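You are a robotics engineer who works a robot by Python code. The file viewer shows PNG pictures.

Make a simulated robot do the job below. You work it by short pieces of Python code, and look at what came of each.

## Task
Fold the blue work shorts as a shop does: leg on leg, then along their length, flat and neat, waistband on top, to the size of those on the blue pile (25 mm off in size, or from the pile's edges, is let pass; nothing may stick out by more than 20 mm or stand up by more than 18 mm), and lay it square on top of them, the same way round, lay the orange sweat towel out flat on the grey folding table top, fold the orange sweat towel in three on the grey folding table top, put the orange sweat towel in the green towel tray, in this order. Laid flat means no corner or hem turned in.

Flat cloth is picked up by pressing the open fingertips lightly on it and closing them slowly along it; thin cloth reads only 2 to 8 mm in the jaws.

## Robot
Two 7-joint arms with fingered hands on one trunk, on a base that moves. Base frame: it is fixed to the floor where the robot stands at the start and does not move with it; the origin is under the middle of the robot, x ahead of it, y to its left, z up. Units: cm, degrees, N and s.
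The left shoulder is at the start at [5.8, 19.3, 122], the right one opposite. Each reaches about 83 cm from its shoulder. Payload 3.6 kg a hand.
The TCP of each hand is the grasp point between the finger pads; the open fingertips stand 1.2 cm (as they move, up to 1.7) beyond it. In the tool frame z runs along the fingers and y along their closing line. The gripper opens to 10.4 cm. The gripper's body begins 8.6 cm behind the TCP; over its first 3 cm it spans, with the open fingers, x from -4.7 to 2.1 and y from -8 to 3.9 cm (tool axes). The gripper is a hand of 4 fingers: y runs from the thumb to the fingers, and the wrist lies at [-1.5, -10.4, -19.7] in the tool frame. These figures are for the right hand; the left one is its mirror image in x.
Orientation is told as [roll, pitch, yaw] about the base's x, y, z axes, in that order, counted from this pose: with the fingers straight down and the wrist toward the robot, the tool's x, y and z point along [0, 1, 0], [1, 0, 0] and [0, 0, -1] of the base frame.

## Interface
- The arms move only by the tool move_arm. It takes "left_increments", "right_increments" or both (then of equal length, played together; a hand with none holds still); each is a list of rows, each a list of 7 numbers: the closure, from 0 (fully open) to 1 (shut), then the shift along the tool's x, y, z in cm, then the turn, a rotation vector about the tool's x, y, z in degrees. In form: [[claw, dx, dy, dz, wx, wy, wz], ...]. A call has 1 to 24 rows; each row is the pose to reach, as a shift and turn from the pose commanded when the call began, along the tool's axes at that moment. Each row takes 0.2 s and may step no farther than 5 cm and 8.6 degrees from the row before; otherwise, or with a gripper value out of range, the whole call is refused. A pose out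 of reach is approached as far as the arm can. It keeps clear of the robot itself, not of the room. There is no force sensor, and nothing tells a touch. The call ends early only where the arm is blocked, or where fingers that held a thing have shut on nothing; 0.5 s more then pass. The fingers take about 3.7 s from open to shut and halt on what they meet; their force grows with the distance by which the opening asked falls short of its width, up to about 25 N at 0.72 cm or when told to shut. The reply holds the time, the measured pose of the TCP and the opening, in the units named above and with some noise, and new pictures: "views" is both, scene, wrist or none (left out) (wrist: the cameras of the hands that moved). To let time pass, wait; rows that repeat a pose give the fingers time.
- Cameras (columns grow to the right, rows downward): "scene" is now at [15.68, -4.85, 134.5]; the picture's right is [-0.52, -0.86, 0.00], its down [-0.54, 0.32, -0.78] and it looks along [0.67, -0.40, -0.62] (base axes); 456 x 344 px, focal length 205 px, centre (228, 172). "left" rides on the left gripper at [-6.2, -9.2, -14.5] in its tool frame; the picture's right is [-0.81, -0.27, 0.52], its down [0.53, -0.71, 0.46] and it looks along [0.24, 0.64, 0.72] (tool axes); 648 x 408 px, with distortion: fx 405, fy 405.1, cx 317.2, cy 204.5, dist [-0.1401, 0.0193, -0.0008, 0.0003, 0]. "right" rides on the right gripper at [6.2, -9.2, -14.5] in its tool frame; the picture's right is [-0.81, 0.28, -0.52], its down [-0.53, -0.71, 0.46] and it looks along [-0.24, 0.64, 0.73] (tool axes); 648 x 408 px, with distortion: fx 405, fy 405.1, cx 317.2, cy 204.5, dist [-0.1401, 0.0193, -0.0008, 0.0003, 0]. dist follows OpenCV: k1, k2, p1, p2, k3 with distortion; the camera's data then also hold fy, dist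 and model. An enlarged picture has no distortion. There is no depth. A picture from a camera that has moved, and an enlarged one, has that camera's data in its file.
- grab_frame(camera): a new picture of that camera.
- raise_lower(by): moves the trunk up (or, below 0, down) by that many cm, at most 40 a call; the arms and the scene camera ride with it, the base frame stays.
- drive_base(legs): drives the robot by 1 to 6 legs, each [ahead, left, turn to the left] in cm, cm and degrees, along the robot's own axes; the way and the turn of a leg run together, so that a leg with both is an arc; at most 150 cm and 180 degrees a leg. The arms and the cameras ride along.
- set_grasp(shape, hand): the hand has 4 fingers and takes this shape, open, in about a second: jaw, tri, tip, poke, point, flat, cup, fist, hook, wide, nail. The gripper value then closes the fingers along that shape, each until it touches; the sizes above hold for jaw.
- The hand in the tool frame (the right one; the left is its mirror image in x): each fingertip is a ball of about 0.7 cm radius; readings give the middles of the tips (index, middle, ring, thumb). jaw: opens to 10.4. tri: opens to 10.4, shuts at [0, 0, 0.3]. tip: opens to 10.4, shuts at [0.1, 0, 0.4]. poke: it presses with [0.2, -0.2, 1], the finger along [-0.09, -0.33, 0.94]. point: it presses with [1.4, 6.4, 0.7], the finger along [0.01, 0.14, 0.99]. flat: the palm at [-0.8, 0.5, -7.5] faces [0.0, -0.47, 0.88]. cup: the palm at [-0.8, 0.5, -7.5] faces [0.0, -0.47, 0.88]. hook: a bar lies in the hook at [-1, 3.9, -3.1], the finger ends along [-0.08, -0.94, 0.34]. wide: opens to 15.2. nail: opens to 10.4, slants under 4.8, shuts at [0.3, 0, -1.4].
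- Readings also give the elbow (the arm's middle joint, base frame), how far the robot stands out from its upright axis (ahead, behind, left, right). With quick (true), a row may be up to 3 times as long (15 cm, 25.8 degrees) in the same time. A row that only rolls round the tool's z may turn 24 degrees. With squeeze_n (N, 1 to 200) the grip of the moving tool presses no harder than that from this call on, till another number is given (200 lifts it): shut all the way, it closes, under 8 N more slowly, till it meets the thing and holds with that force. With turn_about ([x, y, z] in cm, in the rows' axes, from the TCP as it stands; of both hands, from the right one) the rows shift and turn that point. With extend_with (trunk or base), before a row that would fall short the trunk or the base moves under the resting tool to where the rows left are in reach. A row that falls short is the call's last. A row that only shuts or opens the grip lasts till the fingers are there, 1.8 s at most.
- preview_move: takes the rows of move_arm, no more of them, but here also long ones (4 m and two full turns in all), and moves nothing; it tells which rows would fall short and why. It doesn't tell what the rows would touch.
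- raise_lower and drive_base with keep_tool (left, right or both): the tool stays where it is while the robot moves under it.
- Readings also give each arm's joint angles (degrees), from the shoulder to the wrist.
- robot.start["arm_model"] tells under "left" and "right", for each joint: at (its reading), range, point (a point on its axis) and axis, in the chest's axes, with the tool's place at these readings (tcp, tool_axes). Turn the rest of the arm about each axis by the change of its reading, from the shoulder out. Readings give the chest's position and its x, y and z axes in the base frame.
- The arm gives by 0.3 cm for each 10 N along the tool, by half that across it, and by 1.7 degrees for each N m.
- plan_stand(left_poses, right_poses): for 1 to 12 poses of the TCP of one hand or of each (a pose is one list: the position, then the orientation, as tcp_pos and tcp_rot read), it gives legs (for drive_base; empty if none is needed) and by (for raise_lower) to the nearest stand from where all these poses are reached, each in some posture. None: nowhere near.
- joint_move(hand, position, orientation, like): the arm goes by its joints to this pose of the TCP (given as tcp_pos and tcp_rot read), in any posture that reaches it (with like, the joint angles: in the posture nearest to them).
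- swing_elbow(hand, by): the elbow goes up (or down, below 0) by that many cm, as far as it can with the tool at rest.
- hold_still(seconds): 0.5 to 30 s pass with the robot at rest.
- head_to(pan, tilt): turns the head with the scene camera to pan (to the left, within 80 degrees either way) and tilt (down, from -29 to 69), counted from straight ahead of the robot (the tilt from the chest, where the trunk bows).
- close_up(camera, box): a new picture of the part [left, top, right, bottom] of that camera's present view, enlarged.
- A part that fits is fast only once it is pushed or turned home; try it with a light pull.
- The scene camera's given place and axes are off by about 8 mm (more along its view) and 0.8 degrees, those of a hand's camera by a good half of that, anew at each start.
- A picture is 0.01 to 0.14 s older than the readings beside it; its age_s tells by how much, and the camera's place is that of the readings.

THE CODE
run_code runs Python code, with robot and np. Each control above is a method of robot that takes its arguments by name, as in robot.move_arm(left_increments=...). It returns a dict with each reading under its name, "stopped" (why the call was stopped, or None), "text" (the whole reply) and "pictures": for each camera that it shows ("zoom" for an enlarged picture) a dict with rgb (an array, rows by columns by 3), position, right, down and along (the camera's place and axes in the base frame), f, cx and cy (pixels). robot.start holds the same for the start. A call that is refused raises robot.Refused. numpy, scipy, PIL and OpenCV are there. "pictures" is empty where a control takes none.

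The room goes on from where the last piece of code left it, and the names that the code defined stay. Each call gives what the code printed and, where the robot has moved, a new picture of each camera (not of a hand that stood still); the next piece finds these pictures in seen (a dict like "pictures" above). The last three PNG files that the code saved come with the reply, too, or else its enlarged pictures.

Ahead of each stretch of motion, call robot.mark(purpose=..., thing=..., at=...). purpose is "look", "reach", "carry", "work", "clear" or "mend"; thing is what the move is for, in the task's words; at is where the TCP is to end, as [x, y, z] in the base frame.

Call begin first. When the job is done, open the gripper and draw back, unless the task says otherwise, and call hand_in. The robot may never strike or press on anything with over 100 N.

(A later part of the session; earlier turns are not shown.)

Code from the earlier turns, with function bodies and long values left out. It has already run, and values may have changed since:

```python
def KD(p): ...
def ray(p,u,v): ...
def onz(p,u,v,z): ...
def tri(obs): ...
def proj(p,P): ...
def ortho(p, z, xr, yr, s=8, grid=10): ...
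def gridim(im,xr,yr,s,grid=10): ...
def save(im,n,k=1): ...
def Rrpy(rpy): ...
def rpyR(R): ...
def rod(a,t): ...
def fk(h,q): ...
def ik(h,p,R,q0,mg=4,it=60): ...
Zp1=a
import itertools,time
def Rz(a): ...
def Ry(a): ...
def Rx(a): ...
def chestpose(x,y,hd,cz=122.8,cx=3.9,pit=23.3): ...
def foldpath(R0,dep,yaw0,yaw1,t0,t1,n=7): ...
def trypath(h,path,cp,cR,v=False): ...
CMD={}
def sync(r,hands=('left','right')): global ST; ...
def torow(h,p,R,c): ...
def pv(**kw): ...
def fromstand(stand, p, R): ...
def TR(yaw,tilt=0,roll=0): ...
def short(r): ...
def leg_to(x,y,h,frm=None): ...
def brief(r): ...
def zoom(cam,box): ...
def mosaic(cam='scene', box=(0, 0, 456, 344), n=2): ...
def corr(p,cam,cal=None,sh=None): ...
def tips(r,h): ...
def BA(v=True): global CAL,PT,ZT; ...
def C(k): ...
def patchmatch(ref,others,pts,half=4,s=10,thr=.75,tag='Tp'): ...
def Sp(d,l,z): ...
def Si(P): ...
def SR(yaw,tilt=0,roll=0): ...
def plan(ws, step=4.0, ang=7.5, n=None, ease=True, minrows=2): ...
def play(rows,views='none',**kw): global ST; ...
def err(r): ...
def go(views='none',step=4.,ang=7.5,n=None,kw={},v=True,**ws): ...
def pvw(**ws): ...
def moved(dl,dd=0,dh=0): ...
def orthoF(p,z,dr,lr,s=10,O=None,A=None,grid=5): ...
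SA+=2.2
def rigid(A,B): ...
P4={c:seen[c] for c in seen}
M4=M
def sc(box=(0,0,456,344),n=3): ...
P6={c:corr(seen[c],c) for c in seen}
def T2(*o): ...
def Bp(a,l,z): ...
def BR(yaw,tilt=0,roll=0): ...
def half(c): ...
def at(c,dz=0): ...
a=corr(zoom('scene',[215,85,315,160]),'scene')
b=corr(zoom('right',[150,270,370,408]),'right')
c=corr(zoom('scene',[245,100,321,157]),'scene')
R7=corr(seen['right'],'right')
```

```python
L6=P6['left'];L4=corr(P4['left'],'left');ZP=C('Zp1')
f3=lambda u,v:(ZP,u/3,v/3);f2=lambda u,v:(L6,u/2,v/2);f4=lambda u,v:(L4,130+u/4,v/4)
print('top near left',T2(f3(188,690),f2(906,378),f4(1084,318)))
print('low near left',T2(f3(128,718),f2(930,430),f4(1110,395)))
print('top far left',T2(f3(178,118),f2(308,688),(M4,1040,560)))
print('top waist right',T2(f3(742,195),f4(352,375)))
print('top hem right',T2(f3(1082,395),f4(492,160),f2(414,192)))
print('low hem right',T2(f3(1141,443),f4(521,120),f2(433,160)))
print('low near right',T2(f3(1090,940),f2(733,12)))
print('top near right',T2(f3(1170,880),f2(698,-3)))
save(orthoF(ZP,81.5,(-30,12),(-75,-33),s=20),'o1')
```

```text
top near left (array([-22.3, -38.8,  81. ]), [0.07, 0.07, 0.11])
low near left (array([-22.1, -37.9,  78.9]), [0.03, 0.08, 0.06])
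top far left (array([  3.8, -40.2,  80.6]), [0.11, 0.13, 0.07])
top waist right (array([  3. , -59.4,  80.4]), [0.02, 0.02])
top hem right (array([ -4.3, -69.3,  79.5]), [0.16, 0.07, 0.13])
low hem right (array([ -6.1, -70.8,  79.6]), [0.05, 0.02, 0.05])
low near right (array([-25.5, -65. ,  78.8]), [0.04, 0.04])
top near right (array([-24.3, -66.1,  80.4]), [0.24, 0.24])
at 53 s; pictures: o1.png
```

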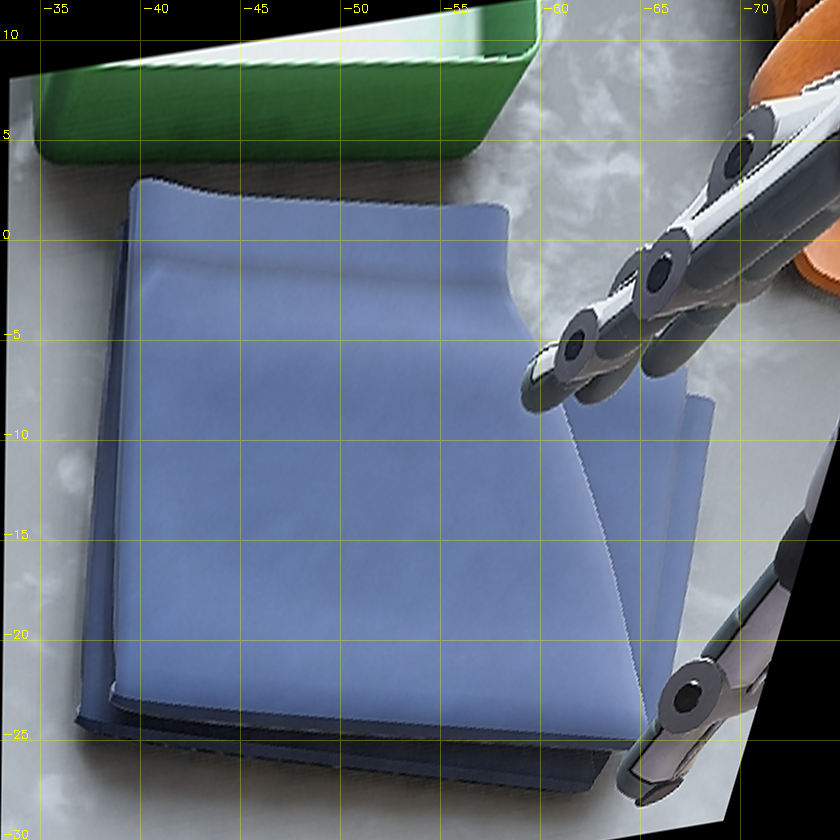

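```python
for ah in(44,50):
  for yaw in(0,10):
    wl=[(Bp(ah,9.5,85),BR(-yaw)),(Bp(ah,9.5,79.5),BR(-yaw)),(Bp(ah+4,9.5,95),BR(-yaw,20)),(Bp(ah+12,9.5,110),BR(-yaw,40)),(Bp(70,9.5,108),BR(-yaw,45)),(Bp(64,9.5,96),BR(-yaw,50)),(Bp(51,9.5,84),BR(-yaw,60)),(Bp(45,9.5,84),BR(-yaw,60))]
    wr=[(Bp(ah,-9.5,85),BR(yaw)),(Bp(ah,-9.5,79.5),BR(yaw)),(Bp(ah+4,-9.5,95),BR(yaw,20)),(Bp(ah+12,-9.5,110),BR(yaw,40)),(Bp(70,-9.5,108),BR(yaw,45)),(Bp(64,-9.5,96),BR(yaw,50)),(Bp(51,-9.5,84),BR(yaw,60)),(Bp(45,-9.5,84),BR(yaw,60))]
    print(ah,yaw,pv(left=wl,right=wr)['text'][:900])
```

```text
44 0 right hand would fall short: row 7, 8 (row 7: joint 1, 2 at its end (1 is at the shoulder); short by 4.5 cm and 3.0 degrees; another posture of the arm reaches the last pose; with extend_with the robot looks for a place from which the rows are in reach)
left fingertips at the last pose, as now bent (base frame): [[68.7, 13.1, 88.0], [67.7, 14.5, 88.0], [66.4, 15.7, 88.2], [64.2, 10.7, 79.5]]
right fingertips at the last pose, as now bent (base frame): [[79.0, -1.3, 87.9], [80.0, -2.7, 87.9], [80.7, -4.2, 88.1], [75.4, -4.7, 79.7]]
44 10 right hand would fall short: row 8 (row 8: joint 1, 2 at its end (1 is at the shoulder); short by 6.0 cm and 0.0 degrees; another posture of the arm reaches the last pose; with extend_with the robot looks for a place from which the rows are in reach)
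left fingertips at the last pose, as now bent (base frame): [[68.9, 12.6, 88.0], [68.1, 14.2, 88.0], [67.0, 15.6, 88.2], [64.0, 11.1, 79.5]]
right fingertips at the last pose, as now bent (base frame): [[78.6, -1.0, 87.9], [79.8, -2.2, 87.9], [80.8, -3.5, 88.1], [75.6, -5.0, 79.7]]
50 0 right hand would fall short: row 7, 8 (row 7: joint 1, 2 at its end (1 is at the shoulder); short by 4.5 cm and 3.0 degrees; another posture of the arm reaches the last pose; with extend_with the robot looks for a place from which the rows are in reach)
left fingertips at the last pose, as now bent (base frame): [[68.7, 13.1, 88.0], [67.7, 14.5, 88.0], [66.4, 15.7, 88.2], [64.2, 10.7, 79.5]]
right fingertips at the last pose, as now bent (base frame): [[79.0, -1.3, 87.9], [80.0, -2.7, 87.9], [80.7, -4.2, 88.1], [75.4, -4.7, 79.7]]
50 10 right hand would fall short: row 8 (row 8: joint 1, 2 at its end (1 is at the shoulder); short by 6.0 cm and 0.0 degrees; another posture of the arm reaches the last pose; with extend_with the robot looks for a place from which the rows are in reach)
left fingertips at the last pose, as now bent (base frame): [[68.9, 12.6, 88.0], [68.1, 14.2, 88.0], [67.0, 15.6, 88.2], [64.0, 11.1, 79.5]]
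right fingertips at the last pose, as now bent (base frame): [[78.6, -1.0, 87.9], [79.8, -2.2, 87.9], [80.8, -3.5, 88.1], [75.6, -5.0, 79.7]]
at 53 s; pictures: scene
```

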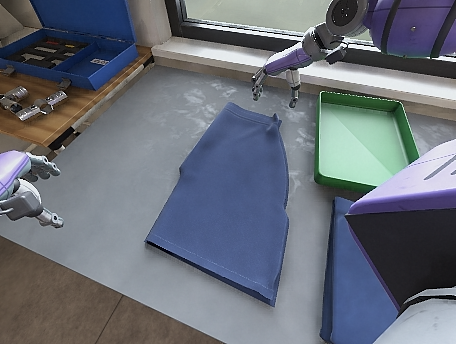

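```python
GO=Sp(2.8,-1.8,0);GA=SA-8
def Gp(d,l,z): return GO+Rz(GA)@np.array([d,l,0])+[0,0,z]
def Gi(P): return Rz(-GA)@(np.array(P)-GO)
def GR(yaw,tilt=0,roll=0): return TR(yaw+GA,tilt,roll)
robot.mark(purpose='reach',thing='blue work shorts',at=Gp(1.7,-24,80).round(1).tolist())
r=robot.raise_lower(by=8);sync(r);brief(r)
r=robot.joint_move(hand='right',position=Bp(48,-16,98).tolist(),orientation=rpyR(BR(5,10)).tolist(),like=[75,45,-45,125,40,-85,55]);sync(r);brief(r)
st=Gp(-45,-15,0)
print(st,Si(st),leg_to(st[0],st[1],GA))
```

```text
t 54.4 stop None base [35.01, -21.88, 35.6] chest [38.67, -19.09, 120.61] 25.6
  left [65.89, 17.45, 98.94] [-0.1, -9.9, 30.7] gap 8.3 q [65.0, 43.5, -38.9, 135.1, 29.2, -94.8, 51.7] elb [30.9, 23.9, 102.7]
  right [99.56, -22.36, 95.76] [-0.2, 0.1, 71.0] gap 8.01 q [-30.1, 108.2, 38.1, 90.6, 122.4, -38.6, -36.3] elb [77.0, -51.1, 124.3]
t 57.8 stop None base [35.0, -21.88, 35.6] chest [38.66, -19.09, 120.61] 25.6
  left [65.88, 17.4, 99.03] [-0.1, -10.0, 30.7] gap 8.3 q [65.4, 43.8, -39.4, 135.2, 29.3, -94.7, 52.2] elb [31.0, 24.0, 102.9]
  right [83.31, -6.95, 97.97] [-0.1, -10.1, 40.3] gap 8.01 q [67.4, 52.5, -44.2, 135.2, 31.9, -86.9, 56.2] elb [77.5, -43.9, 105.8]
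[33.88861359  2.35654851  0.        ] [-43.84965961 -10.39123149   0.        ] [2.492185327526941, 25.081443467626283, -54.6]
at 58 s; pictures: scene, right, left
```

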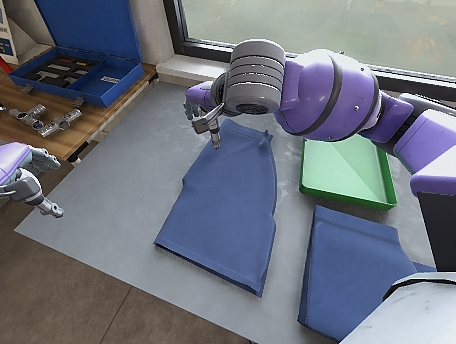

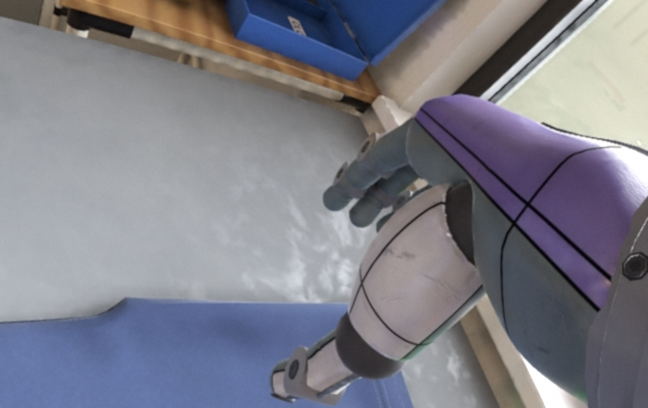

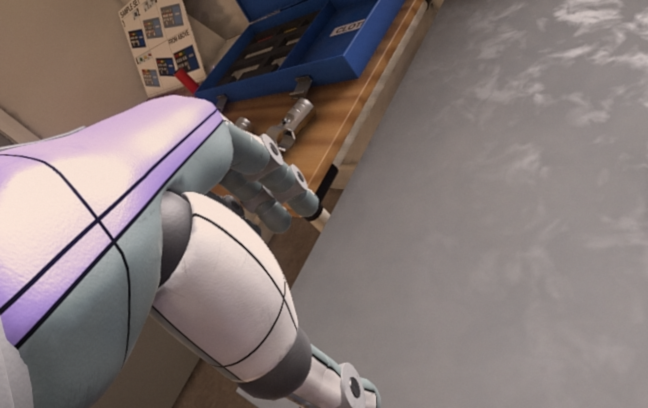

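```python
M=sc((114,86,456,344),3);save(orthoF(M,78.8,(-25,36),(-40,8),s=14,O=GO,A=GA),'o1');M8=M
r=robot.drive_base(legs=[leg_to(st[0],st[1],GA)]);sync(r);brief(r)
r=robot.head_to(pan=0,tilt=56);sync(r)
M=sc((57,43,399,301),3);save(orthoF(M,78.8,(-25,36),(-70,8),s=14,O=GO,A=GA),'o2');M9=M
```

```text
t 60.8 stop None base [34.0, 2.42, -19.6] chest [38.26, 0.73, 120.61] 25.6
  left [83.76, -0.75, 99.04] [-0.1, -10.0, -24.5] gap 8.3 q [65.4, 43.8, -39.4, 135.2, 29.3, -94.7, 52.2] elb [69.2, 31.7, 102.9]
  right [73.73, -29.04, 97.98] [-0.1, -10.0, -14.8] gap 8.01 q [67.3, 52.7, -44.1, 135.2, 32.1, -86.7, 56.1] elb [40.0, -45.3, 105.8]
at 62 s; pictures: scene, right, left, o1.png, o2.png
```

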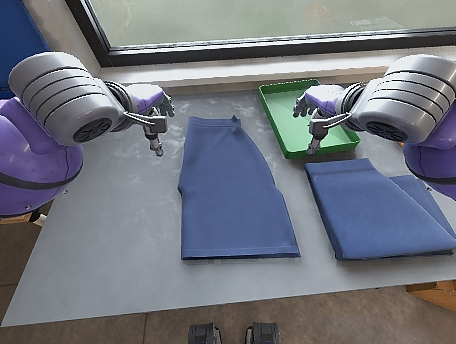

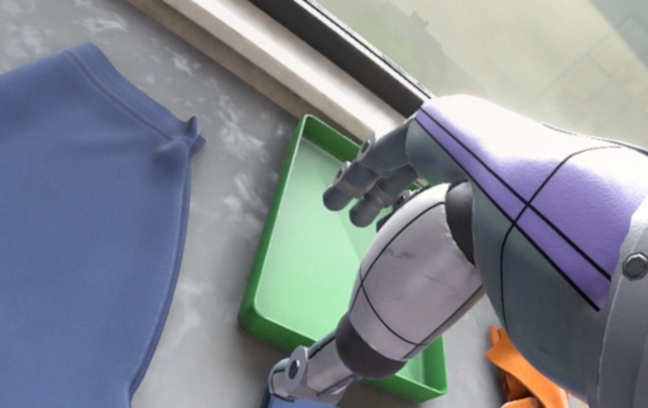

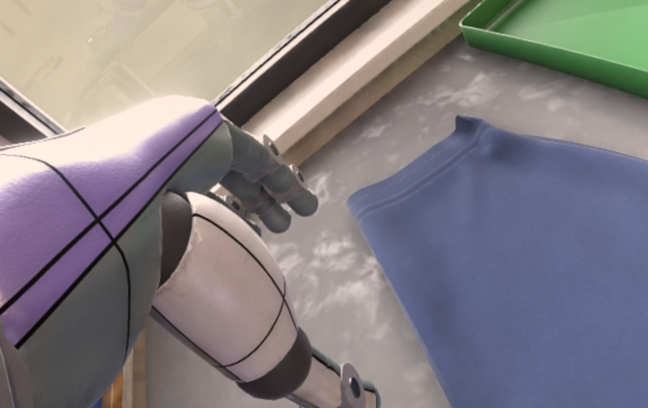

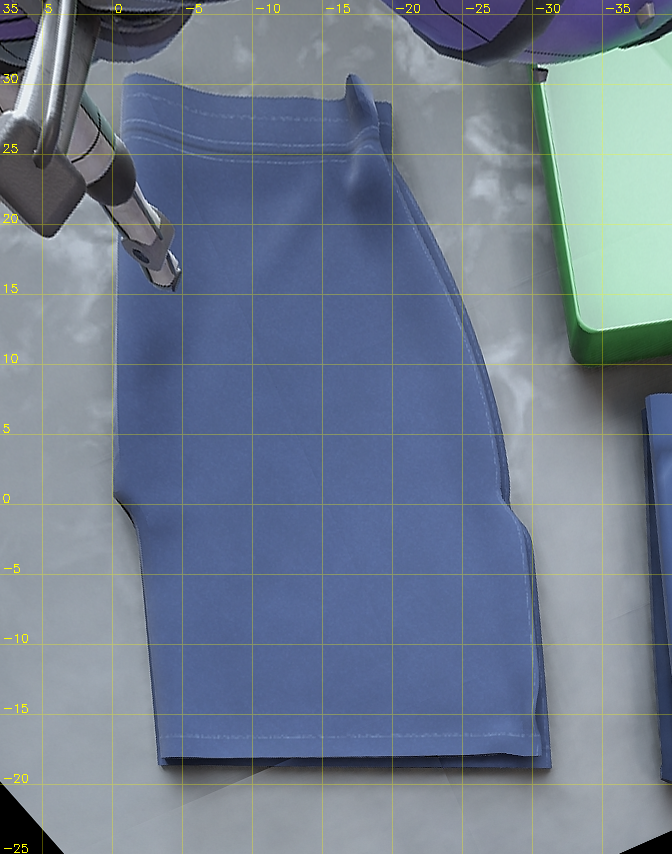

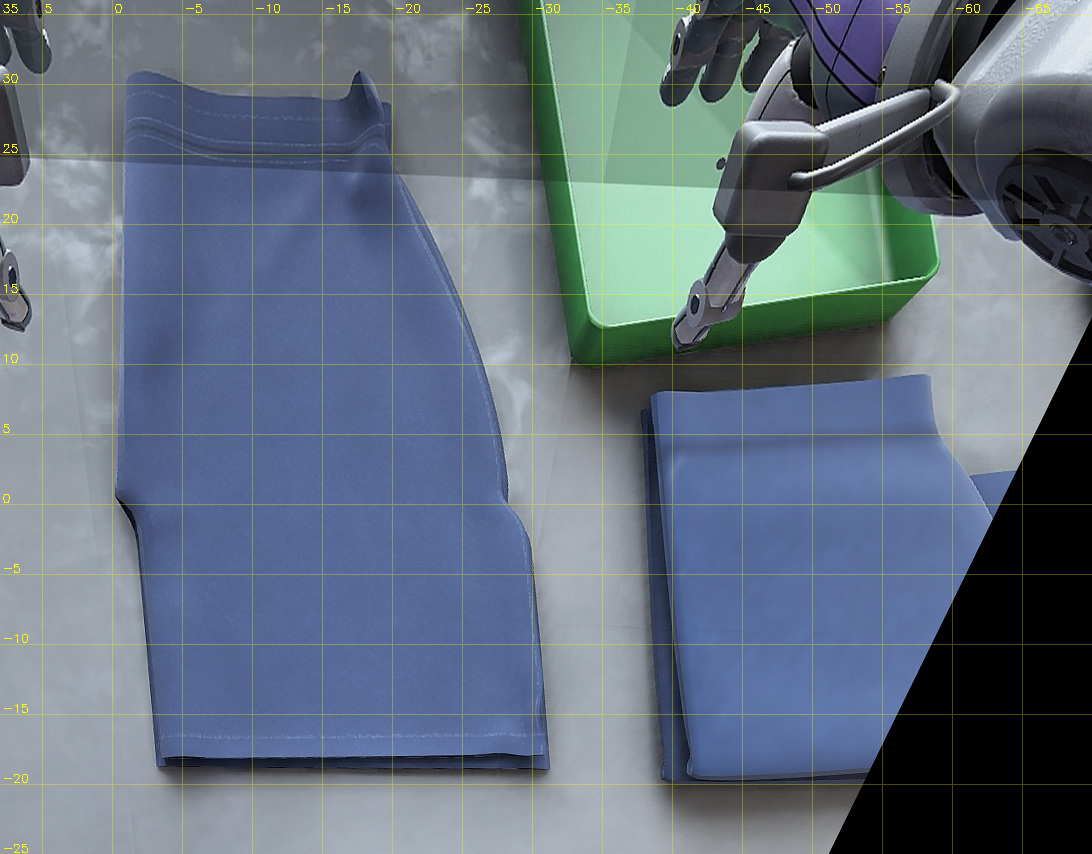

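```python
GL=(1.6,-5.3);GRr=(1.6,-24.2)
wl=[(Gp(GL[0],GL[1],86),GR(0,1),.32),(Gp(GL[0],GL[1],79.4),GR(0,1),.32)]
wr=[(Gp(GRr[0],GRr[1],86),GR(0,1),.32),(Gp(GRr[0],GRr[1],79.4),GR(0,1),.32)]
print(pvw(left=wl,right=wr))
robot.mark(purpose='reach',thing='blue work shorts',at=wr[-1][0].round(1).tolist())
r=go(left=wl,right=wr,step=2.5,views='both')
```

```text
OK
t 64.5 stop None base [34.0, 2.46, -19.6] chest [38.22, 0.83, 120.59] 25.6
  left [81.13, -3.71, 79.56] [0.0, -1.3, -19.3] gap 7.24 q [50.7, 35.1, -53.8, 116.3, 8.5, -80.3, 59.5] elb [64.0, 29.1, 96.1]
  right [74.95, -21.52, 79.53] [0.2, -1.0, -18.9] gap 7.03 q [56.1, 35.6, -60.4, 115.3, 10.3, -79.9, 63.8] elb [42.2, -38.1, 97.3]
  ! left joints allow a turn about the tool's z of: [230.0, -70.0]
  ! right joints allow a turn about the tool's z of: [50.0, -230.0]
   left err [ 0.02 -0.07  0.16] rot [-0.1 -0.3 -0.3] gap 7.24 tipz [79.24 79.3  79.65 79.14] [[-0.64, 4.31, 0.42], [1.04, 4.26, 0.36], [2.78, 4.36, 0.01], [0.11, -4.39, 0.32]]
   right err [-0.   -0.01  0.13] rot [ 0.2 -0.1  0.1] gap 7.03 tipz [79.19 79.31 79.52 79.17] [[0.6, 4.18, 0.42], [-1.11, 4.28, 0.29], [-2.66, 4.45, 0.08], [-0.01, -4.37, 0.28]]
at 64 s; pictures: scene, right, left
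```

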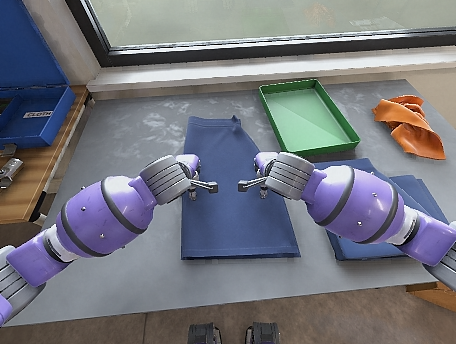

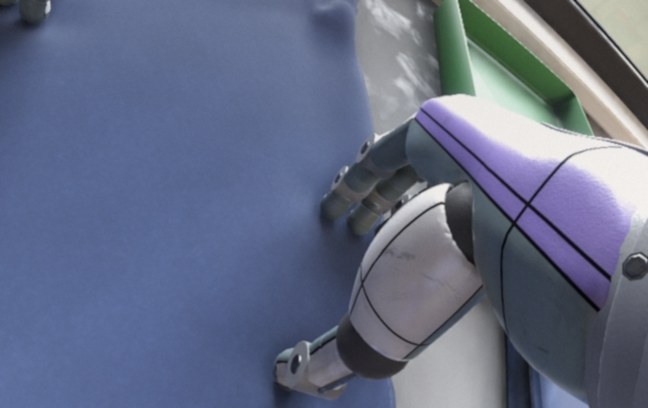

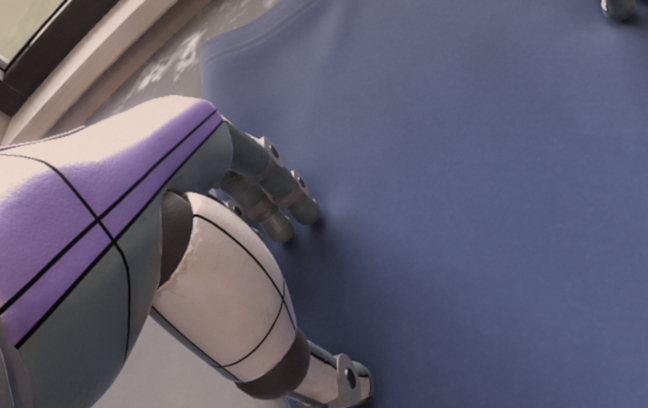

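```python
TW0=corr(zoom('scene',[366,88,456,164]),'scene')
robot.mark(purpose='work',thing='blue work shorts',at=wr[-1][0].round(1).tolist())
cs=np.r_[np.linspace(.35,1,21),1,1]
rows={'left':[(wl[-1][0],wl[-1][1],c) for c in cs],'right':[(wr[-1][0],wr[-1][1],c) for c in cs]}
r=play(rows,views='both');brief(r);err(r)
M=sc((133,100,361,272),2);save(M['rgb'],'a');save(TW0['rgb'],'b',2)
```

```text
t 72.6 stop None base [34.0, 2.45, -19.6] chest [38.23, 0.83, 120.58] 25.6
  left [81.12, -3.72, 79.66] [-0.1, -1.1, -18.8] gap 0.81 q [50.7, 34.9, -53.6, 116.5, 8.5, -80.8, 59.7] elb [64.0, 29.0, 96.1]
  right [74.97, -21.53, 79.61] [0.2, -1.2, -18.9] gap 0.87 q [56.1, 35.6, -60.3, 115.4, 10.1, -80.0, 63.8] elb [42.1, -38.09, 97.3]
  ! left joints allow a turn about the tool's z of: [230.0, -70.0]
  ! right joints allow a turn about the tool's z of: [50.0, -230.0]
   left err [ 0.01 -0.08  0.26] rot [-0.1 -0.1  0.2] gap 0.81 tipz [79.3  79.3  79.57 79.53] [[-0.85, 1.24, 0.39], [1.05, 1.21, 0.38], [2.7, 0.9, 0.1], [-0.3, -0.63, 0.12]]
   right err [ 0.02 -0.02  0.21] rot [ 0.1 -0.3  0.1] gap 0.87 tipz [79.23 79.26 79.54 79.45] [[0.6, 1.19, 0.41], [-1.03, 1.18, 0.37], [-2.76, 0.82, 0.08], [0.3, -0.63, 0.15]]
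at 73 s; pictures: scene, right, left, a.png, b.png
```

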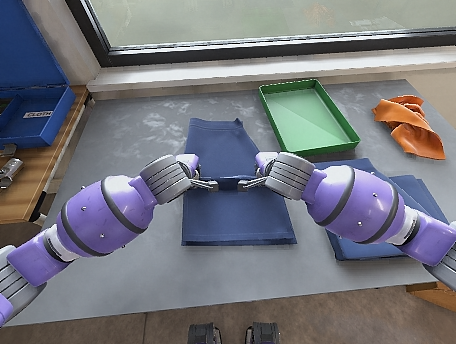

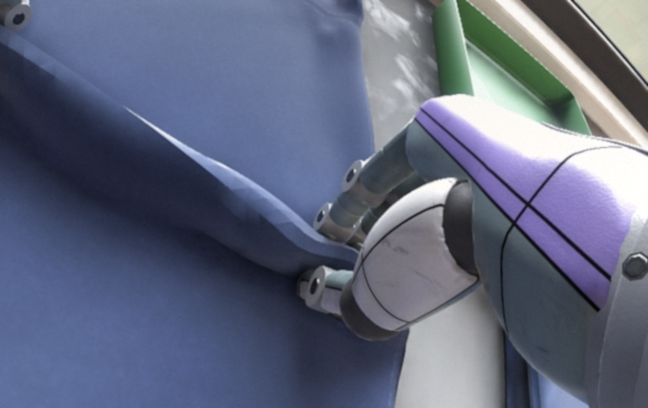

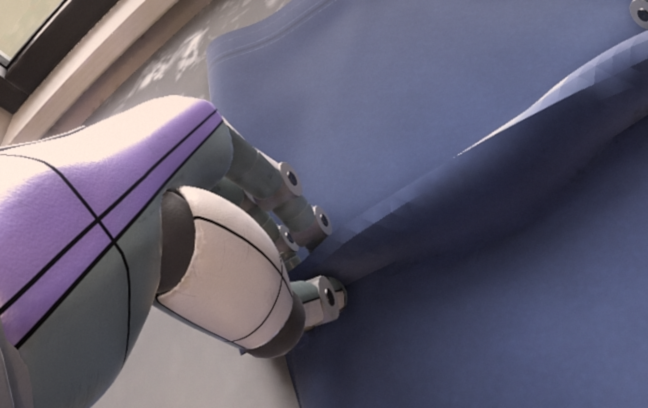

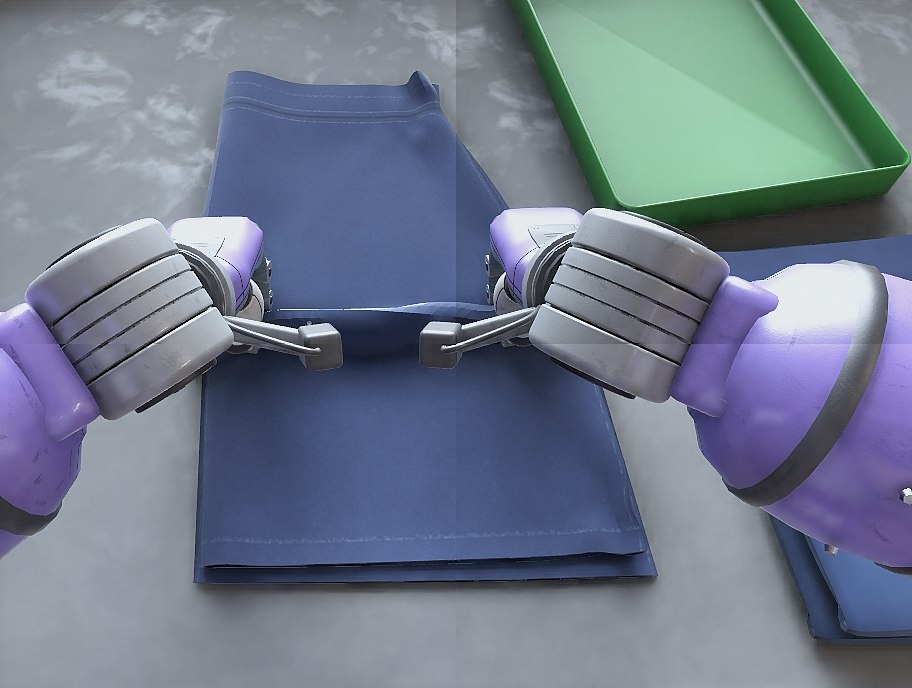

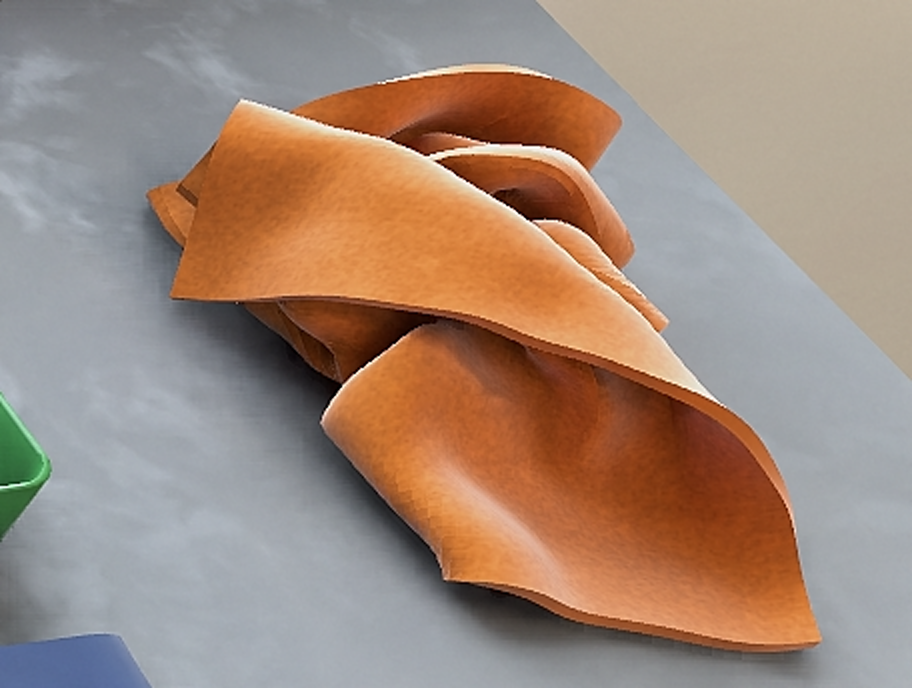

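```python
def both(d,z,tilt,c=1,F=None,Rf=None,ls=(-5.3,-24.2)):
    F=F or Gp;Rf=Rf or GR
    return (F(d,ls[0],z),Rf(0,tilt),c),(F(d,ls[1],z),Rf(0,tilt),c)
W=[both(1.8,84,1),both(4,98,8),both(10,110,15)]
wl=[w[0] for w in W];wr=[w[1] for w in W]
print(pvw(left=wl,right=wr))
robot.mark(purpose='work',thing='blue work shorts',at=wr[-1][0].round(1).tolist())
r=go(left=wl,right=wr,step=2.2,views='both')
M=sc((114,29,342,201),2);save(M['rgb'],'a')
```

```text
OK
t 76.5 stop None base [34.0, 2.46, -19.6] chest [38.29, 0.81, 120.59] 25.6
  left [89.0, -6.39, 110.01] [-0.3, -14.6, -19.1] gap 0.74 q [85.3, 27.4, -39.1, 120.7, 27.5, -107.3, 49.0] elb [75.0, 21.7, 107.3]
  right [82.89, -24.19, 109.98] [-0.1, -14.9, -19.1] gap 0.63 q [89.6, 28.6, -45.4, 119.6, 29.8, -105.0, 53.6] elb [54.0, -39.11, 109.1]
  ! left joints allow a turn about the tool's z of: [220.0, -110.0]
  ! right joints allow a turn about the tool's z of: [110.0, -220.0]
   left err [-0.05 -0.01  0.01] rot [-0.1  0.5 -0.2] gap 0.74 tipz [109.97 109.92 110.03 109.73] [[-0.35, 1.34, 0.39], [1.09, 1.15, 0.39], [2.79, 0.68, 0.14], [-0.2, -0.52, 0.15]]
   right err [-0.01  0.06 -0.02] rot [-0.1  0.1 -0.1] gap 0.63 tipz [109.89 109.9  110.14 109.73] [[0.34, 1.2, 0.41], [-1.18, 1.17, 0.4], [-2.7, 0.61, 0.0], [0.12, -0.57, 0.11]]
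at 77 s; pictures: scene, right, left, a.png
```

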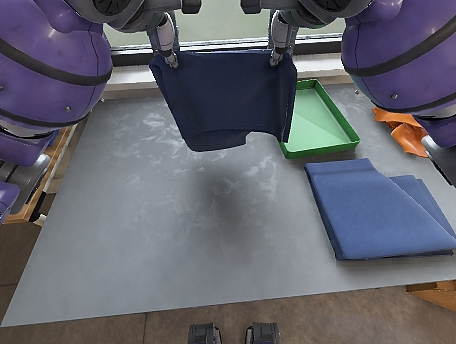

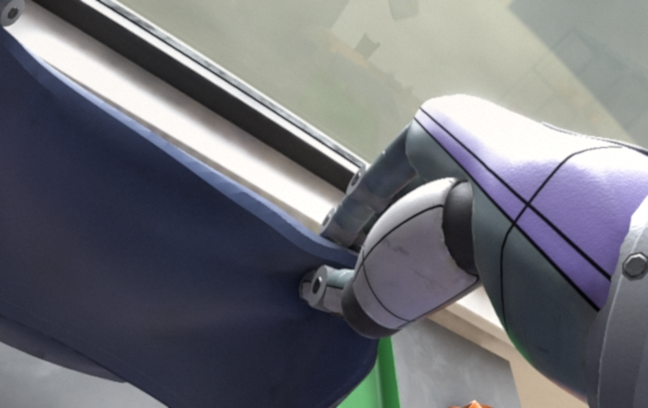

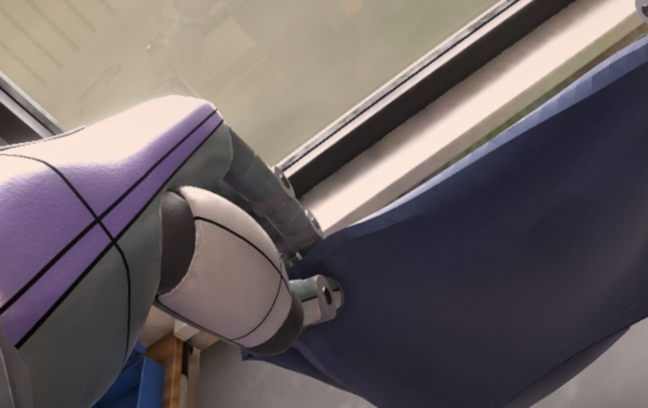

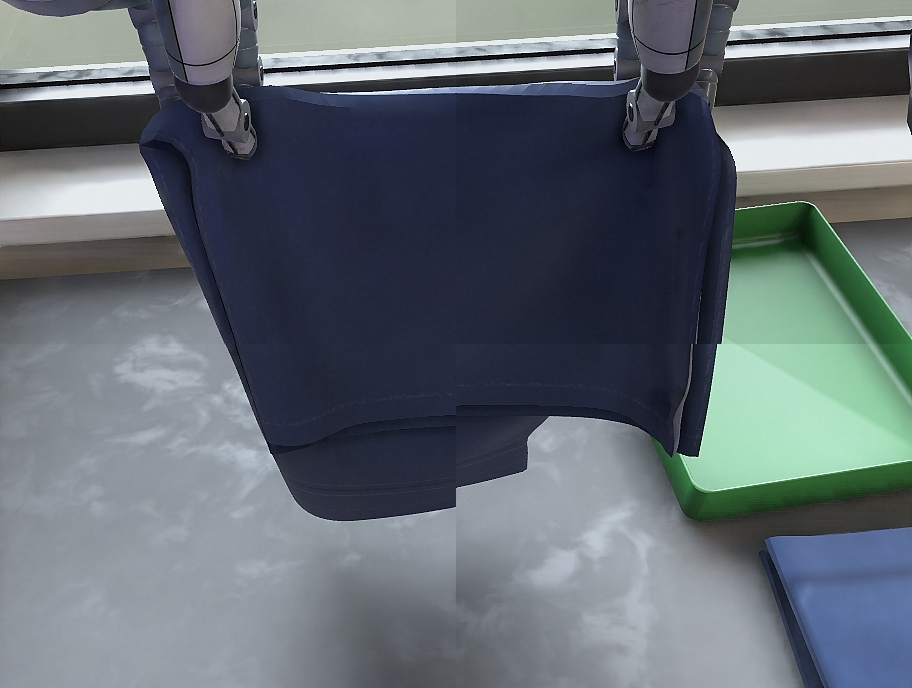

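```python
QO=Sp(-22.3,-38.8,0);QA=-15.2
def Qp(d,l,z): return QO+Rz(QA)@np.array([d,l,0])+[0,0,z]
def Qi(P): return Rz(-QA)@(np.array(P)-QO)
def QR(yaw,tilt=0,roll=0): return TR(yaw+QA,tilt,roll)
st=Qp(-46,-14.2,0);B=(st[0],st[1],QA);print(B,leg_to(*B))
ls=(-4.8,-23.7)
W=[both(26.5,106,15,1,Qp,QR,ls),both(20,98,22,1,Qp,QR,ls),both(11,89,42,1,Qp,QR,ls),both(3,83.5,62,1,Qp,QR,ls),both(-4,83.5,62,1,Qp,QR,ls)]
print(pvw(left=[fromstand(B,*w[0][:2]) for w in W],right=[fromstand(B,*w[1][:2]) for w in W]))
robot.mark(purpose='carry',thing='blue work shorts',at=Qp(9,-23.7,110).round(1).tolist())
r=robot.drive_base(legs=[leg_to(*B)]);sync(r);brief(r)
print(Qi(CMD['left'][0]),Qi(CMD['right'][0]))
M=sc((114,29,342,287),2) if 0 else sc((57,29,399,287),3)
save(M['rgb'],'a')
```

```text
(np.float64(1.507851591302014), np.float64(-31.284671818517918), -15.2) [-20.91942501758549, -41.92730634011655, 4.400000000000002]
OK
t 84.0 stop None base [1.14, -31.52, -15.2] chest [5.79, -33.06, 120.59] 25.6
  left [56.93, -36.38, 109.99] [0.2, -15.0, -14.9] gap 0.74 q [85.3, 27.4, -39.5, 120.8, 27.0, -107.1, 48.9] elb [40.8, -9.3, 107.3]
  right [52.19, -54.58, 109.99] [-0.1, -14.9, -14.7] gap 0.62 q [89.6, 28.6, -45.4, 119.6, 29.8, -104.9, 53.6] elb [24.6, -71.6, 109.1]
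[  8.81922728  -4.58598817 109.99      ] [  9.01689215 -23.39206508 109.99      ]
at 85 s; pictures: scene, right, left, a.png
```

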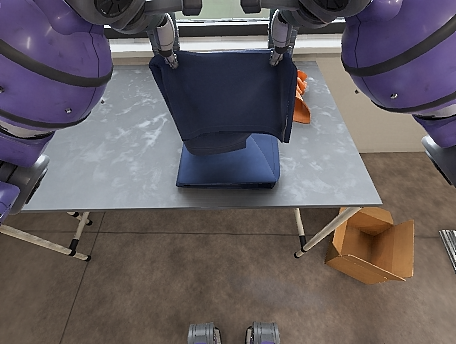

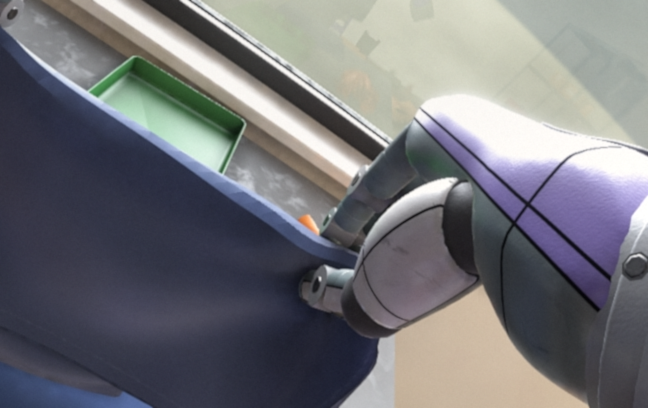

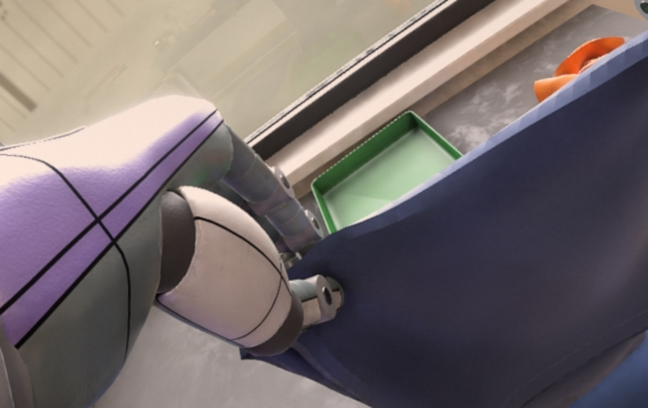

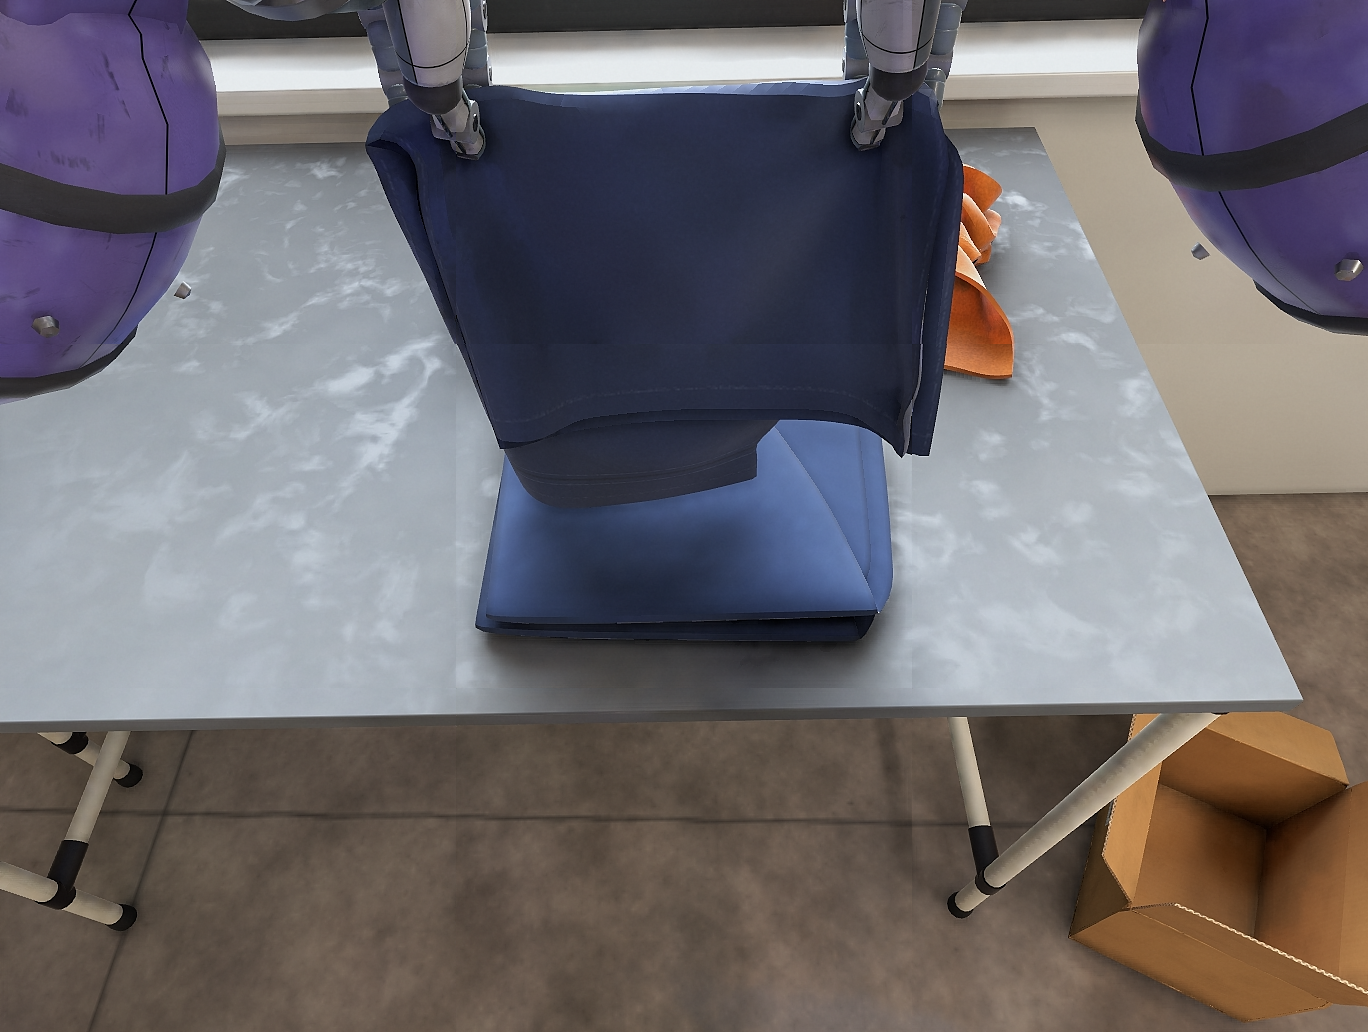

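```python
M10=M
for n,(u,v,z) in dict(nl=(486,615,80.6),nr=(877,611,80.6),lnl=(476,628,78.8),lnr=(862,639,78.6),tr=(1302,699,78.1),tbr=(1035,127,78.1),te=(0,722,78.1)).items(): print(n,Qi(onz(M,u,v,z)).round(1))
for z in(85,86,87):print(z,Qi(onz(M,756,476,z)).round(1),Qi(onz(M,560,507,z)).round(1),Qi(onz(M,522,490,z)).round(1))
for z in(92,93,94):print(z,Qi(onz(M,930,455,z)).round(1),Qi(onz(M,700,416,z)).round(1),Qi(onz(M,500,447,z)).round(1))
save(orthoF(M9,80.6,(-5,35),(-35,5),s=20,O=QO,A=QA),'o1')
```

```text
nl [ 0.1 -0.1 80.6]
nr [ -0.2 -27.5  80.6]
lnl [ 0.1  1.  78.8]
lnr [ -1.3 -26.6  78.6]
tr [ -6.4 -55.9  78.1]
tbr [ 67.  -56.3  78.1]
te [-6.1 33.2 78.1]
85 [  8.6 -19.4  85. ] [ 6.1 -5.5 85. ] [ 7.8 -2.7 85. ]
86 [  7.7 -19.3  86. ] [ 5.3 -5.7 86. ] [ 6.9 -3.  86. ]
87 [  6.9 -19.1  87. ] [ 4.5 -5.9 87. ] [ 6.1 -3.2 87. ]
92 [  4.  -29.3  92. ] [  7.7 -15.3  92. ] [ 5.4 -2.8 92. ]
93 [  3.1 -28.9  93. ] [  6.7 -15.3  93. ] [ 4.5 -3.1 93. ]
94 [  2.2 -28.5  94. ] [  5.7 -15.3  94. ] [ 3.6 -3.4 94. ]
at 85 s; pictures: o1.png
```

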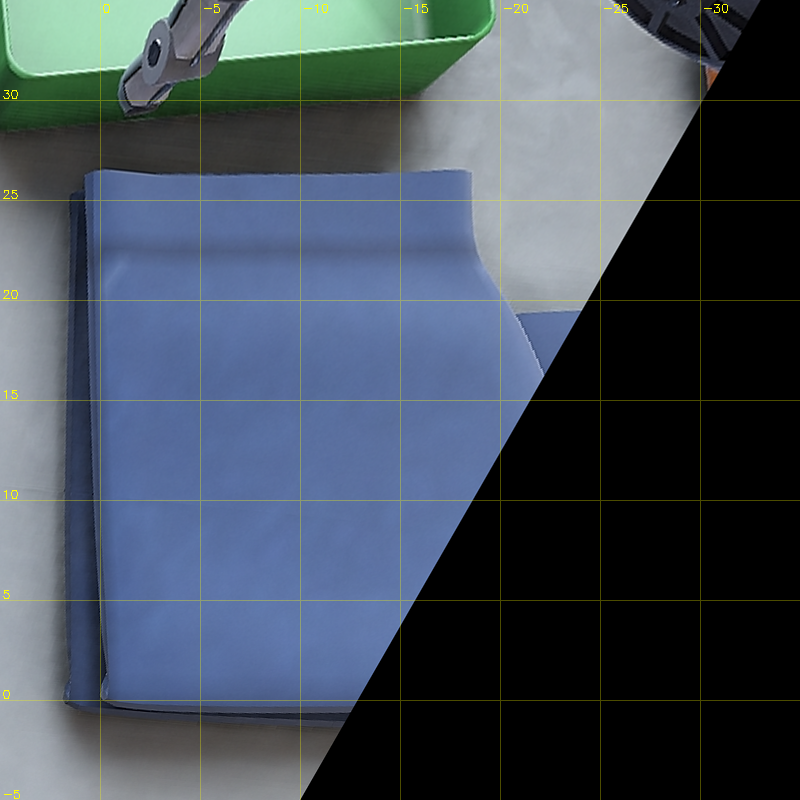

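```python
ls=(-4.6,-23.5)
W=[both(27.5,106,35,1,Qp,QR,ls)]
wl=[w[0] for w in W];wr=[w[1] for w in W]
print(pvw(left=wl,right=wr))
robot.mark(purpose='carry',thing='blue work shorts',at=Qp(3,-23.5,83.5).round(1).tolist())
r=go(left=wl,right=wr,step=1.8,views='both')
M=corr(zoom('scene',[152,40,304,155]),'scene');save(np.clip(M['rgb']*1.4,0,255).astype(np.uint8),'a',2)
```

```text
OK
t 89.6 stop None base [1.15, -31.52, -15.2] chest [5.84, -33.01, 120.59] 25.6
  left [74.98, -41.32, 105.96] [-0.1, -34.9, -15.3] gap 0.71 q [83.6, 21.4, -45.5, 85.6, 5.2, -60.6, 46.6] elb [40.5, -12.7, 105.7]
  right [70.03, -59.43, 106.02] [-0.1, -35.0, -15.0] gap 0.59 q [86.8, 21.9, -51.2, 85.1, 5.5, -61.3, 51.6] elb [26.1, -68.3, 107.0]
  ! left joints allow a turn about the tool's z of: [110.0, -100.0]
  ! right joints allow a turn about the tool's z of: [100.0, -110.0]
   left err [ 0.03 -0.03 -0.04] rot [-0.1  0.1 -0.2] gap 0.71 tipz [106.41 106.3  106.23 105.59] [[-0.35, 1.34, 0.39], [1.09, 1.15, 0.39], [2.79, 0.68, 0.14], [-0.26, -0.44, 0.15]]
   right err [0.03 0.1  0.02] rot [-0.1  0.   0.1] gap 0.59 tipz [106.37 106.37 106.37 105.58] [[0.34, 1.2, 0.41], [-1.18, 1.17, 0.4], [-2.7, 0.61, 0.0], [0.18, -0.57, 0.14]]
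at 90 s; pictures: scene, right, left, a.png
```

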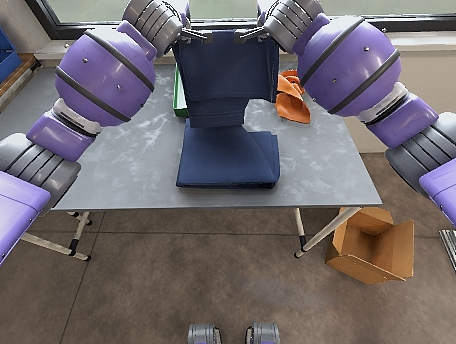

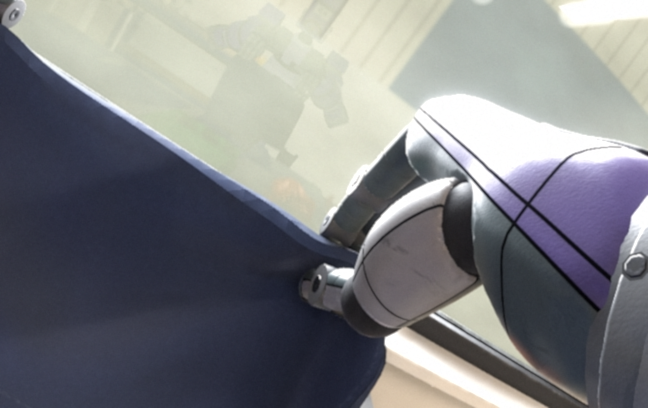

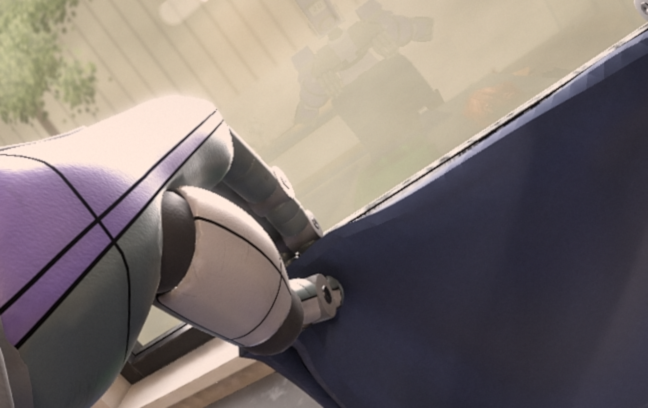

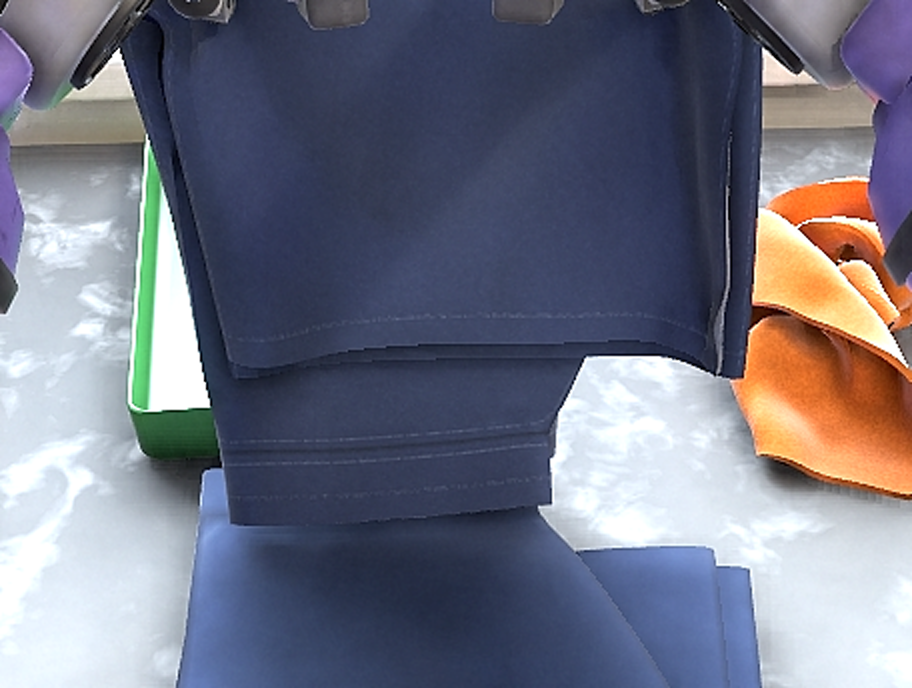

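```python
M2_=corr(zoom('scene',[152,40,304,155]),'scene');save(np.clip(M2_['rgb']*1.4,0,255).astype(np.uint8),'a',2)
for z in(82,82.6,83.2):print(z,Qi(onz(M,230/2,523/2,z)).round(1),Qi(onz(M,551/2,503/2,z)).round(1))
for z in(89,89.6):print(z,Qi(onz(M,232/2,377/2,z)).round(1),Qi(onz(M,500/2,345/2,z)).round(1),Qi(onz(M,742/2,377/2,z)).round(1))
```

```text
82 [20.5 -1.9 82. ] [ 21.5 -19.7  82. ]
82.6 [19.9 -2.1 82.6] [ 20.9 -19.6  82.6]
83.2 [19.3 -2.2 83.2] [ 20.2 -19.6  83.2]
89 [23.9 -2.9 89. ] [ 26.1 -16.9  89. ] [ 23.  -29.3  89. ]
89.6 [23.2 -3.1 89.6] [ 25.2 -16.9  89.6] [ 22.2 -29.1  89.6]
at 90 s; pictures: a.png
```

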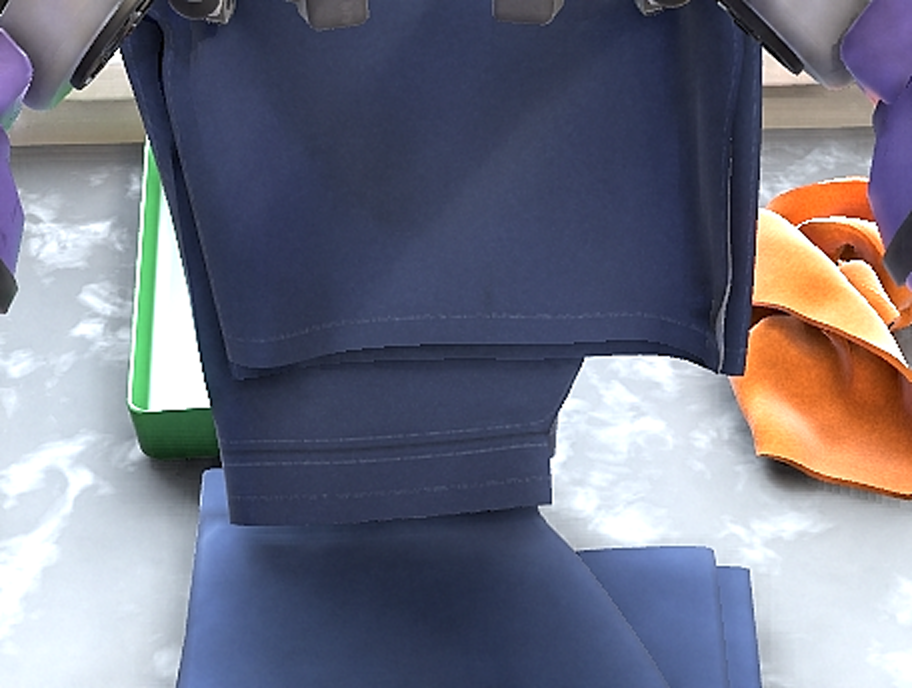

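```python
ls=(-4.1,-23.0)
W=[both(27.5,108.5,35,1,Qp,QR,ls)]
wl=[w[0] for w in W];wr=[w[1] for w in W]
r=go(left=wl,right=wr,step=.8,views='scene',v=False);err(r)
for i in range(3):
    M=corr(zoom('scene',[152,40,304,155]),'scene');save(np.clip(M['rgb']*1.4,0,255).astype(np.uint8),'a%d'%i,2 if i==2 else 1);time.sleep(.4)
```

```text
left err [0.07 0.04 0.01] rot [-0.1  0.1 -0.2] gap 0.71 tipz [108.96 108.85 108.78 108.14] [[-0.35, 1.34, 0.39], [1.09, 1.15, 0.39], [2.79, 0.68, 0.14], [-0.26, -0.44, 0.15]]
   right err [0.01 0.12 0.  ] rot [-0.1  0.   0.1] gap 0.59 tipz [108.85 108.85 108.85 108.06] [[0.34, 1.2, 0.41], [-1.18, 1.17, 0.4], [-2.7, 0.61, 0.0], [0.18, -0.57, 0.14]]
at 92 s; pictures: scene, right, left, a0.png, a1.png, a2.png
```

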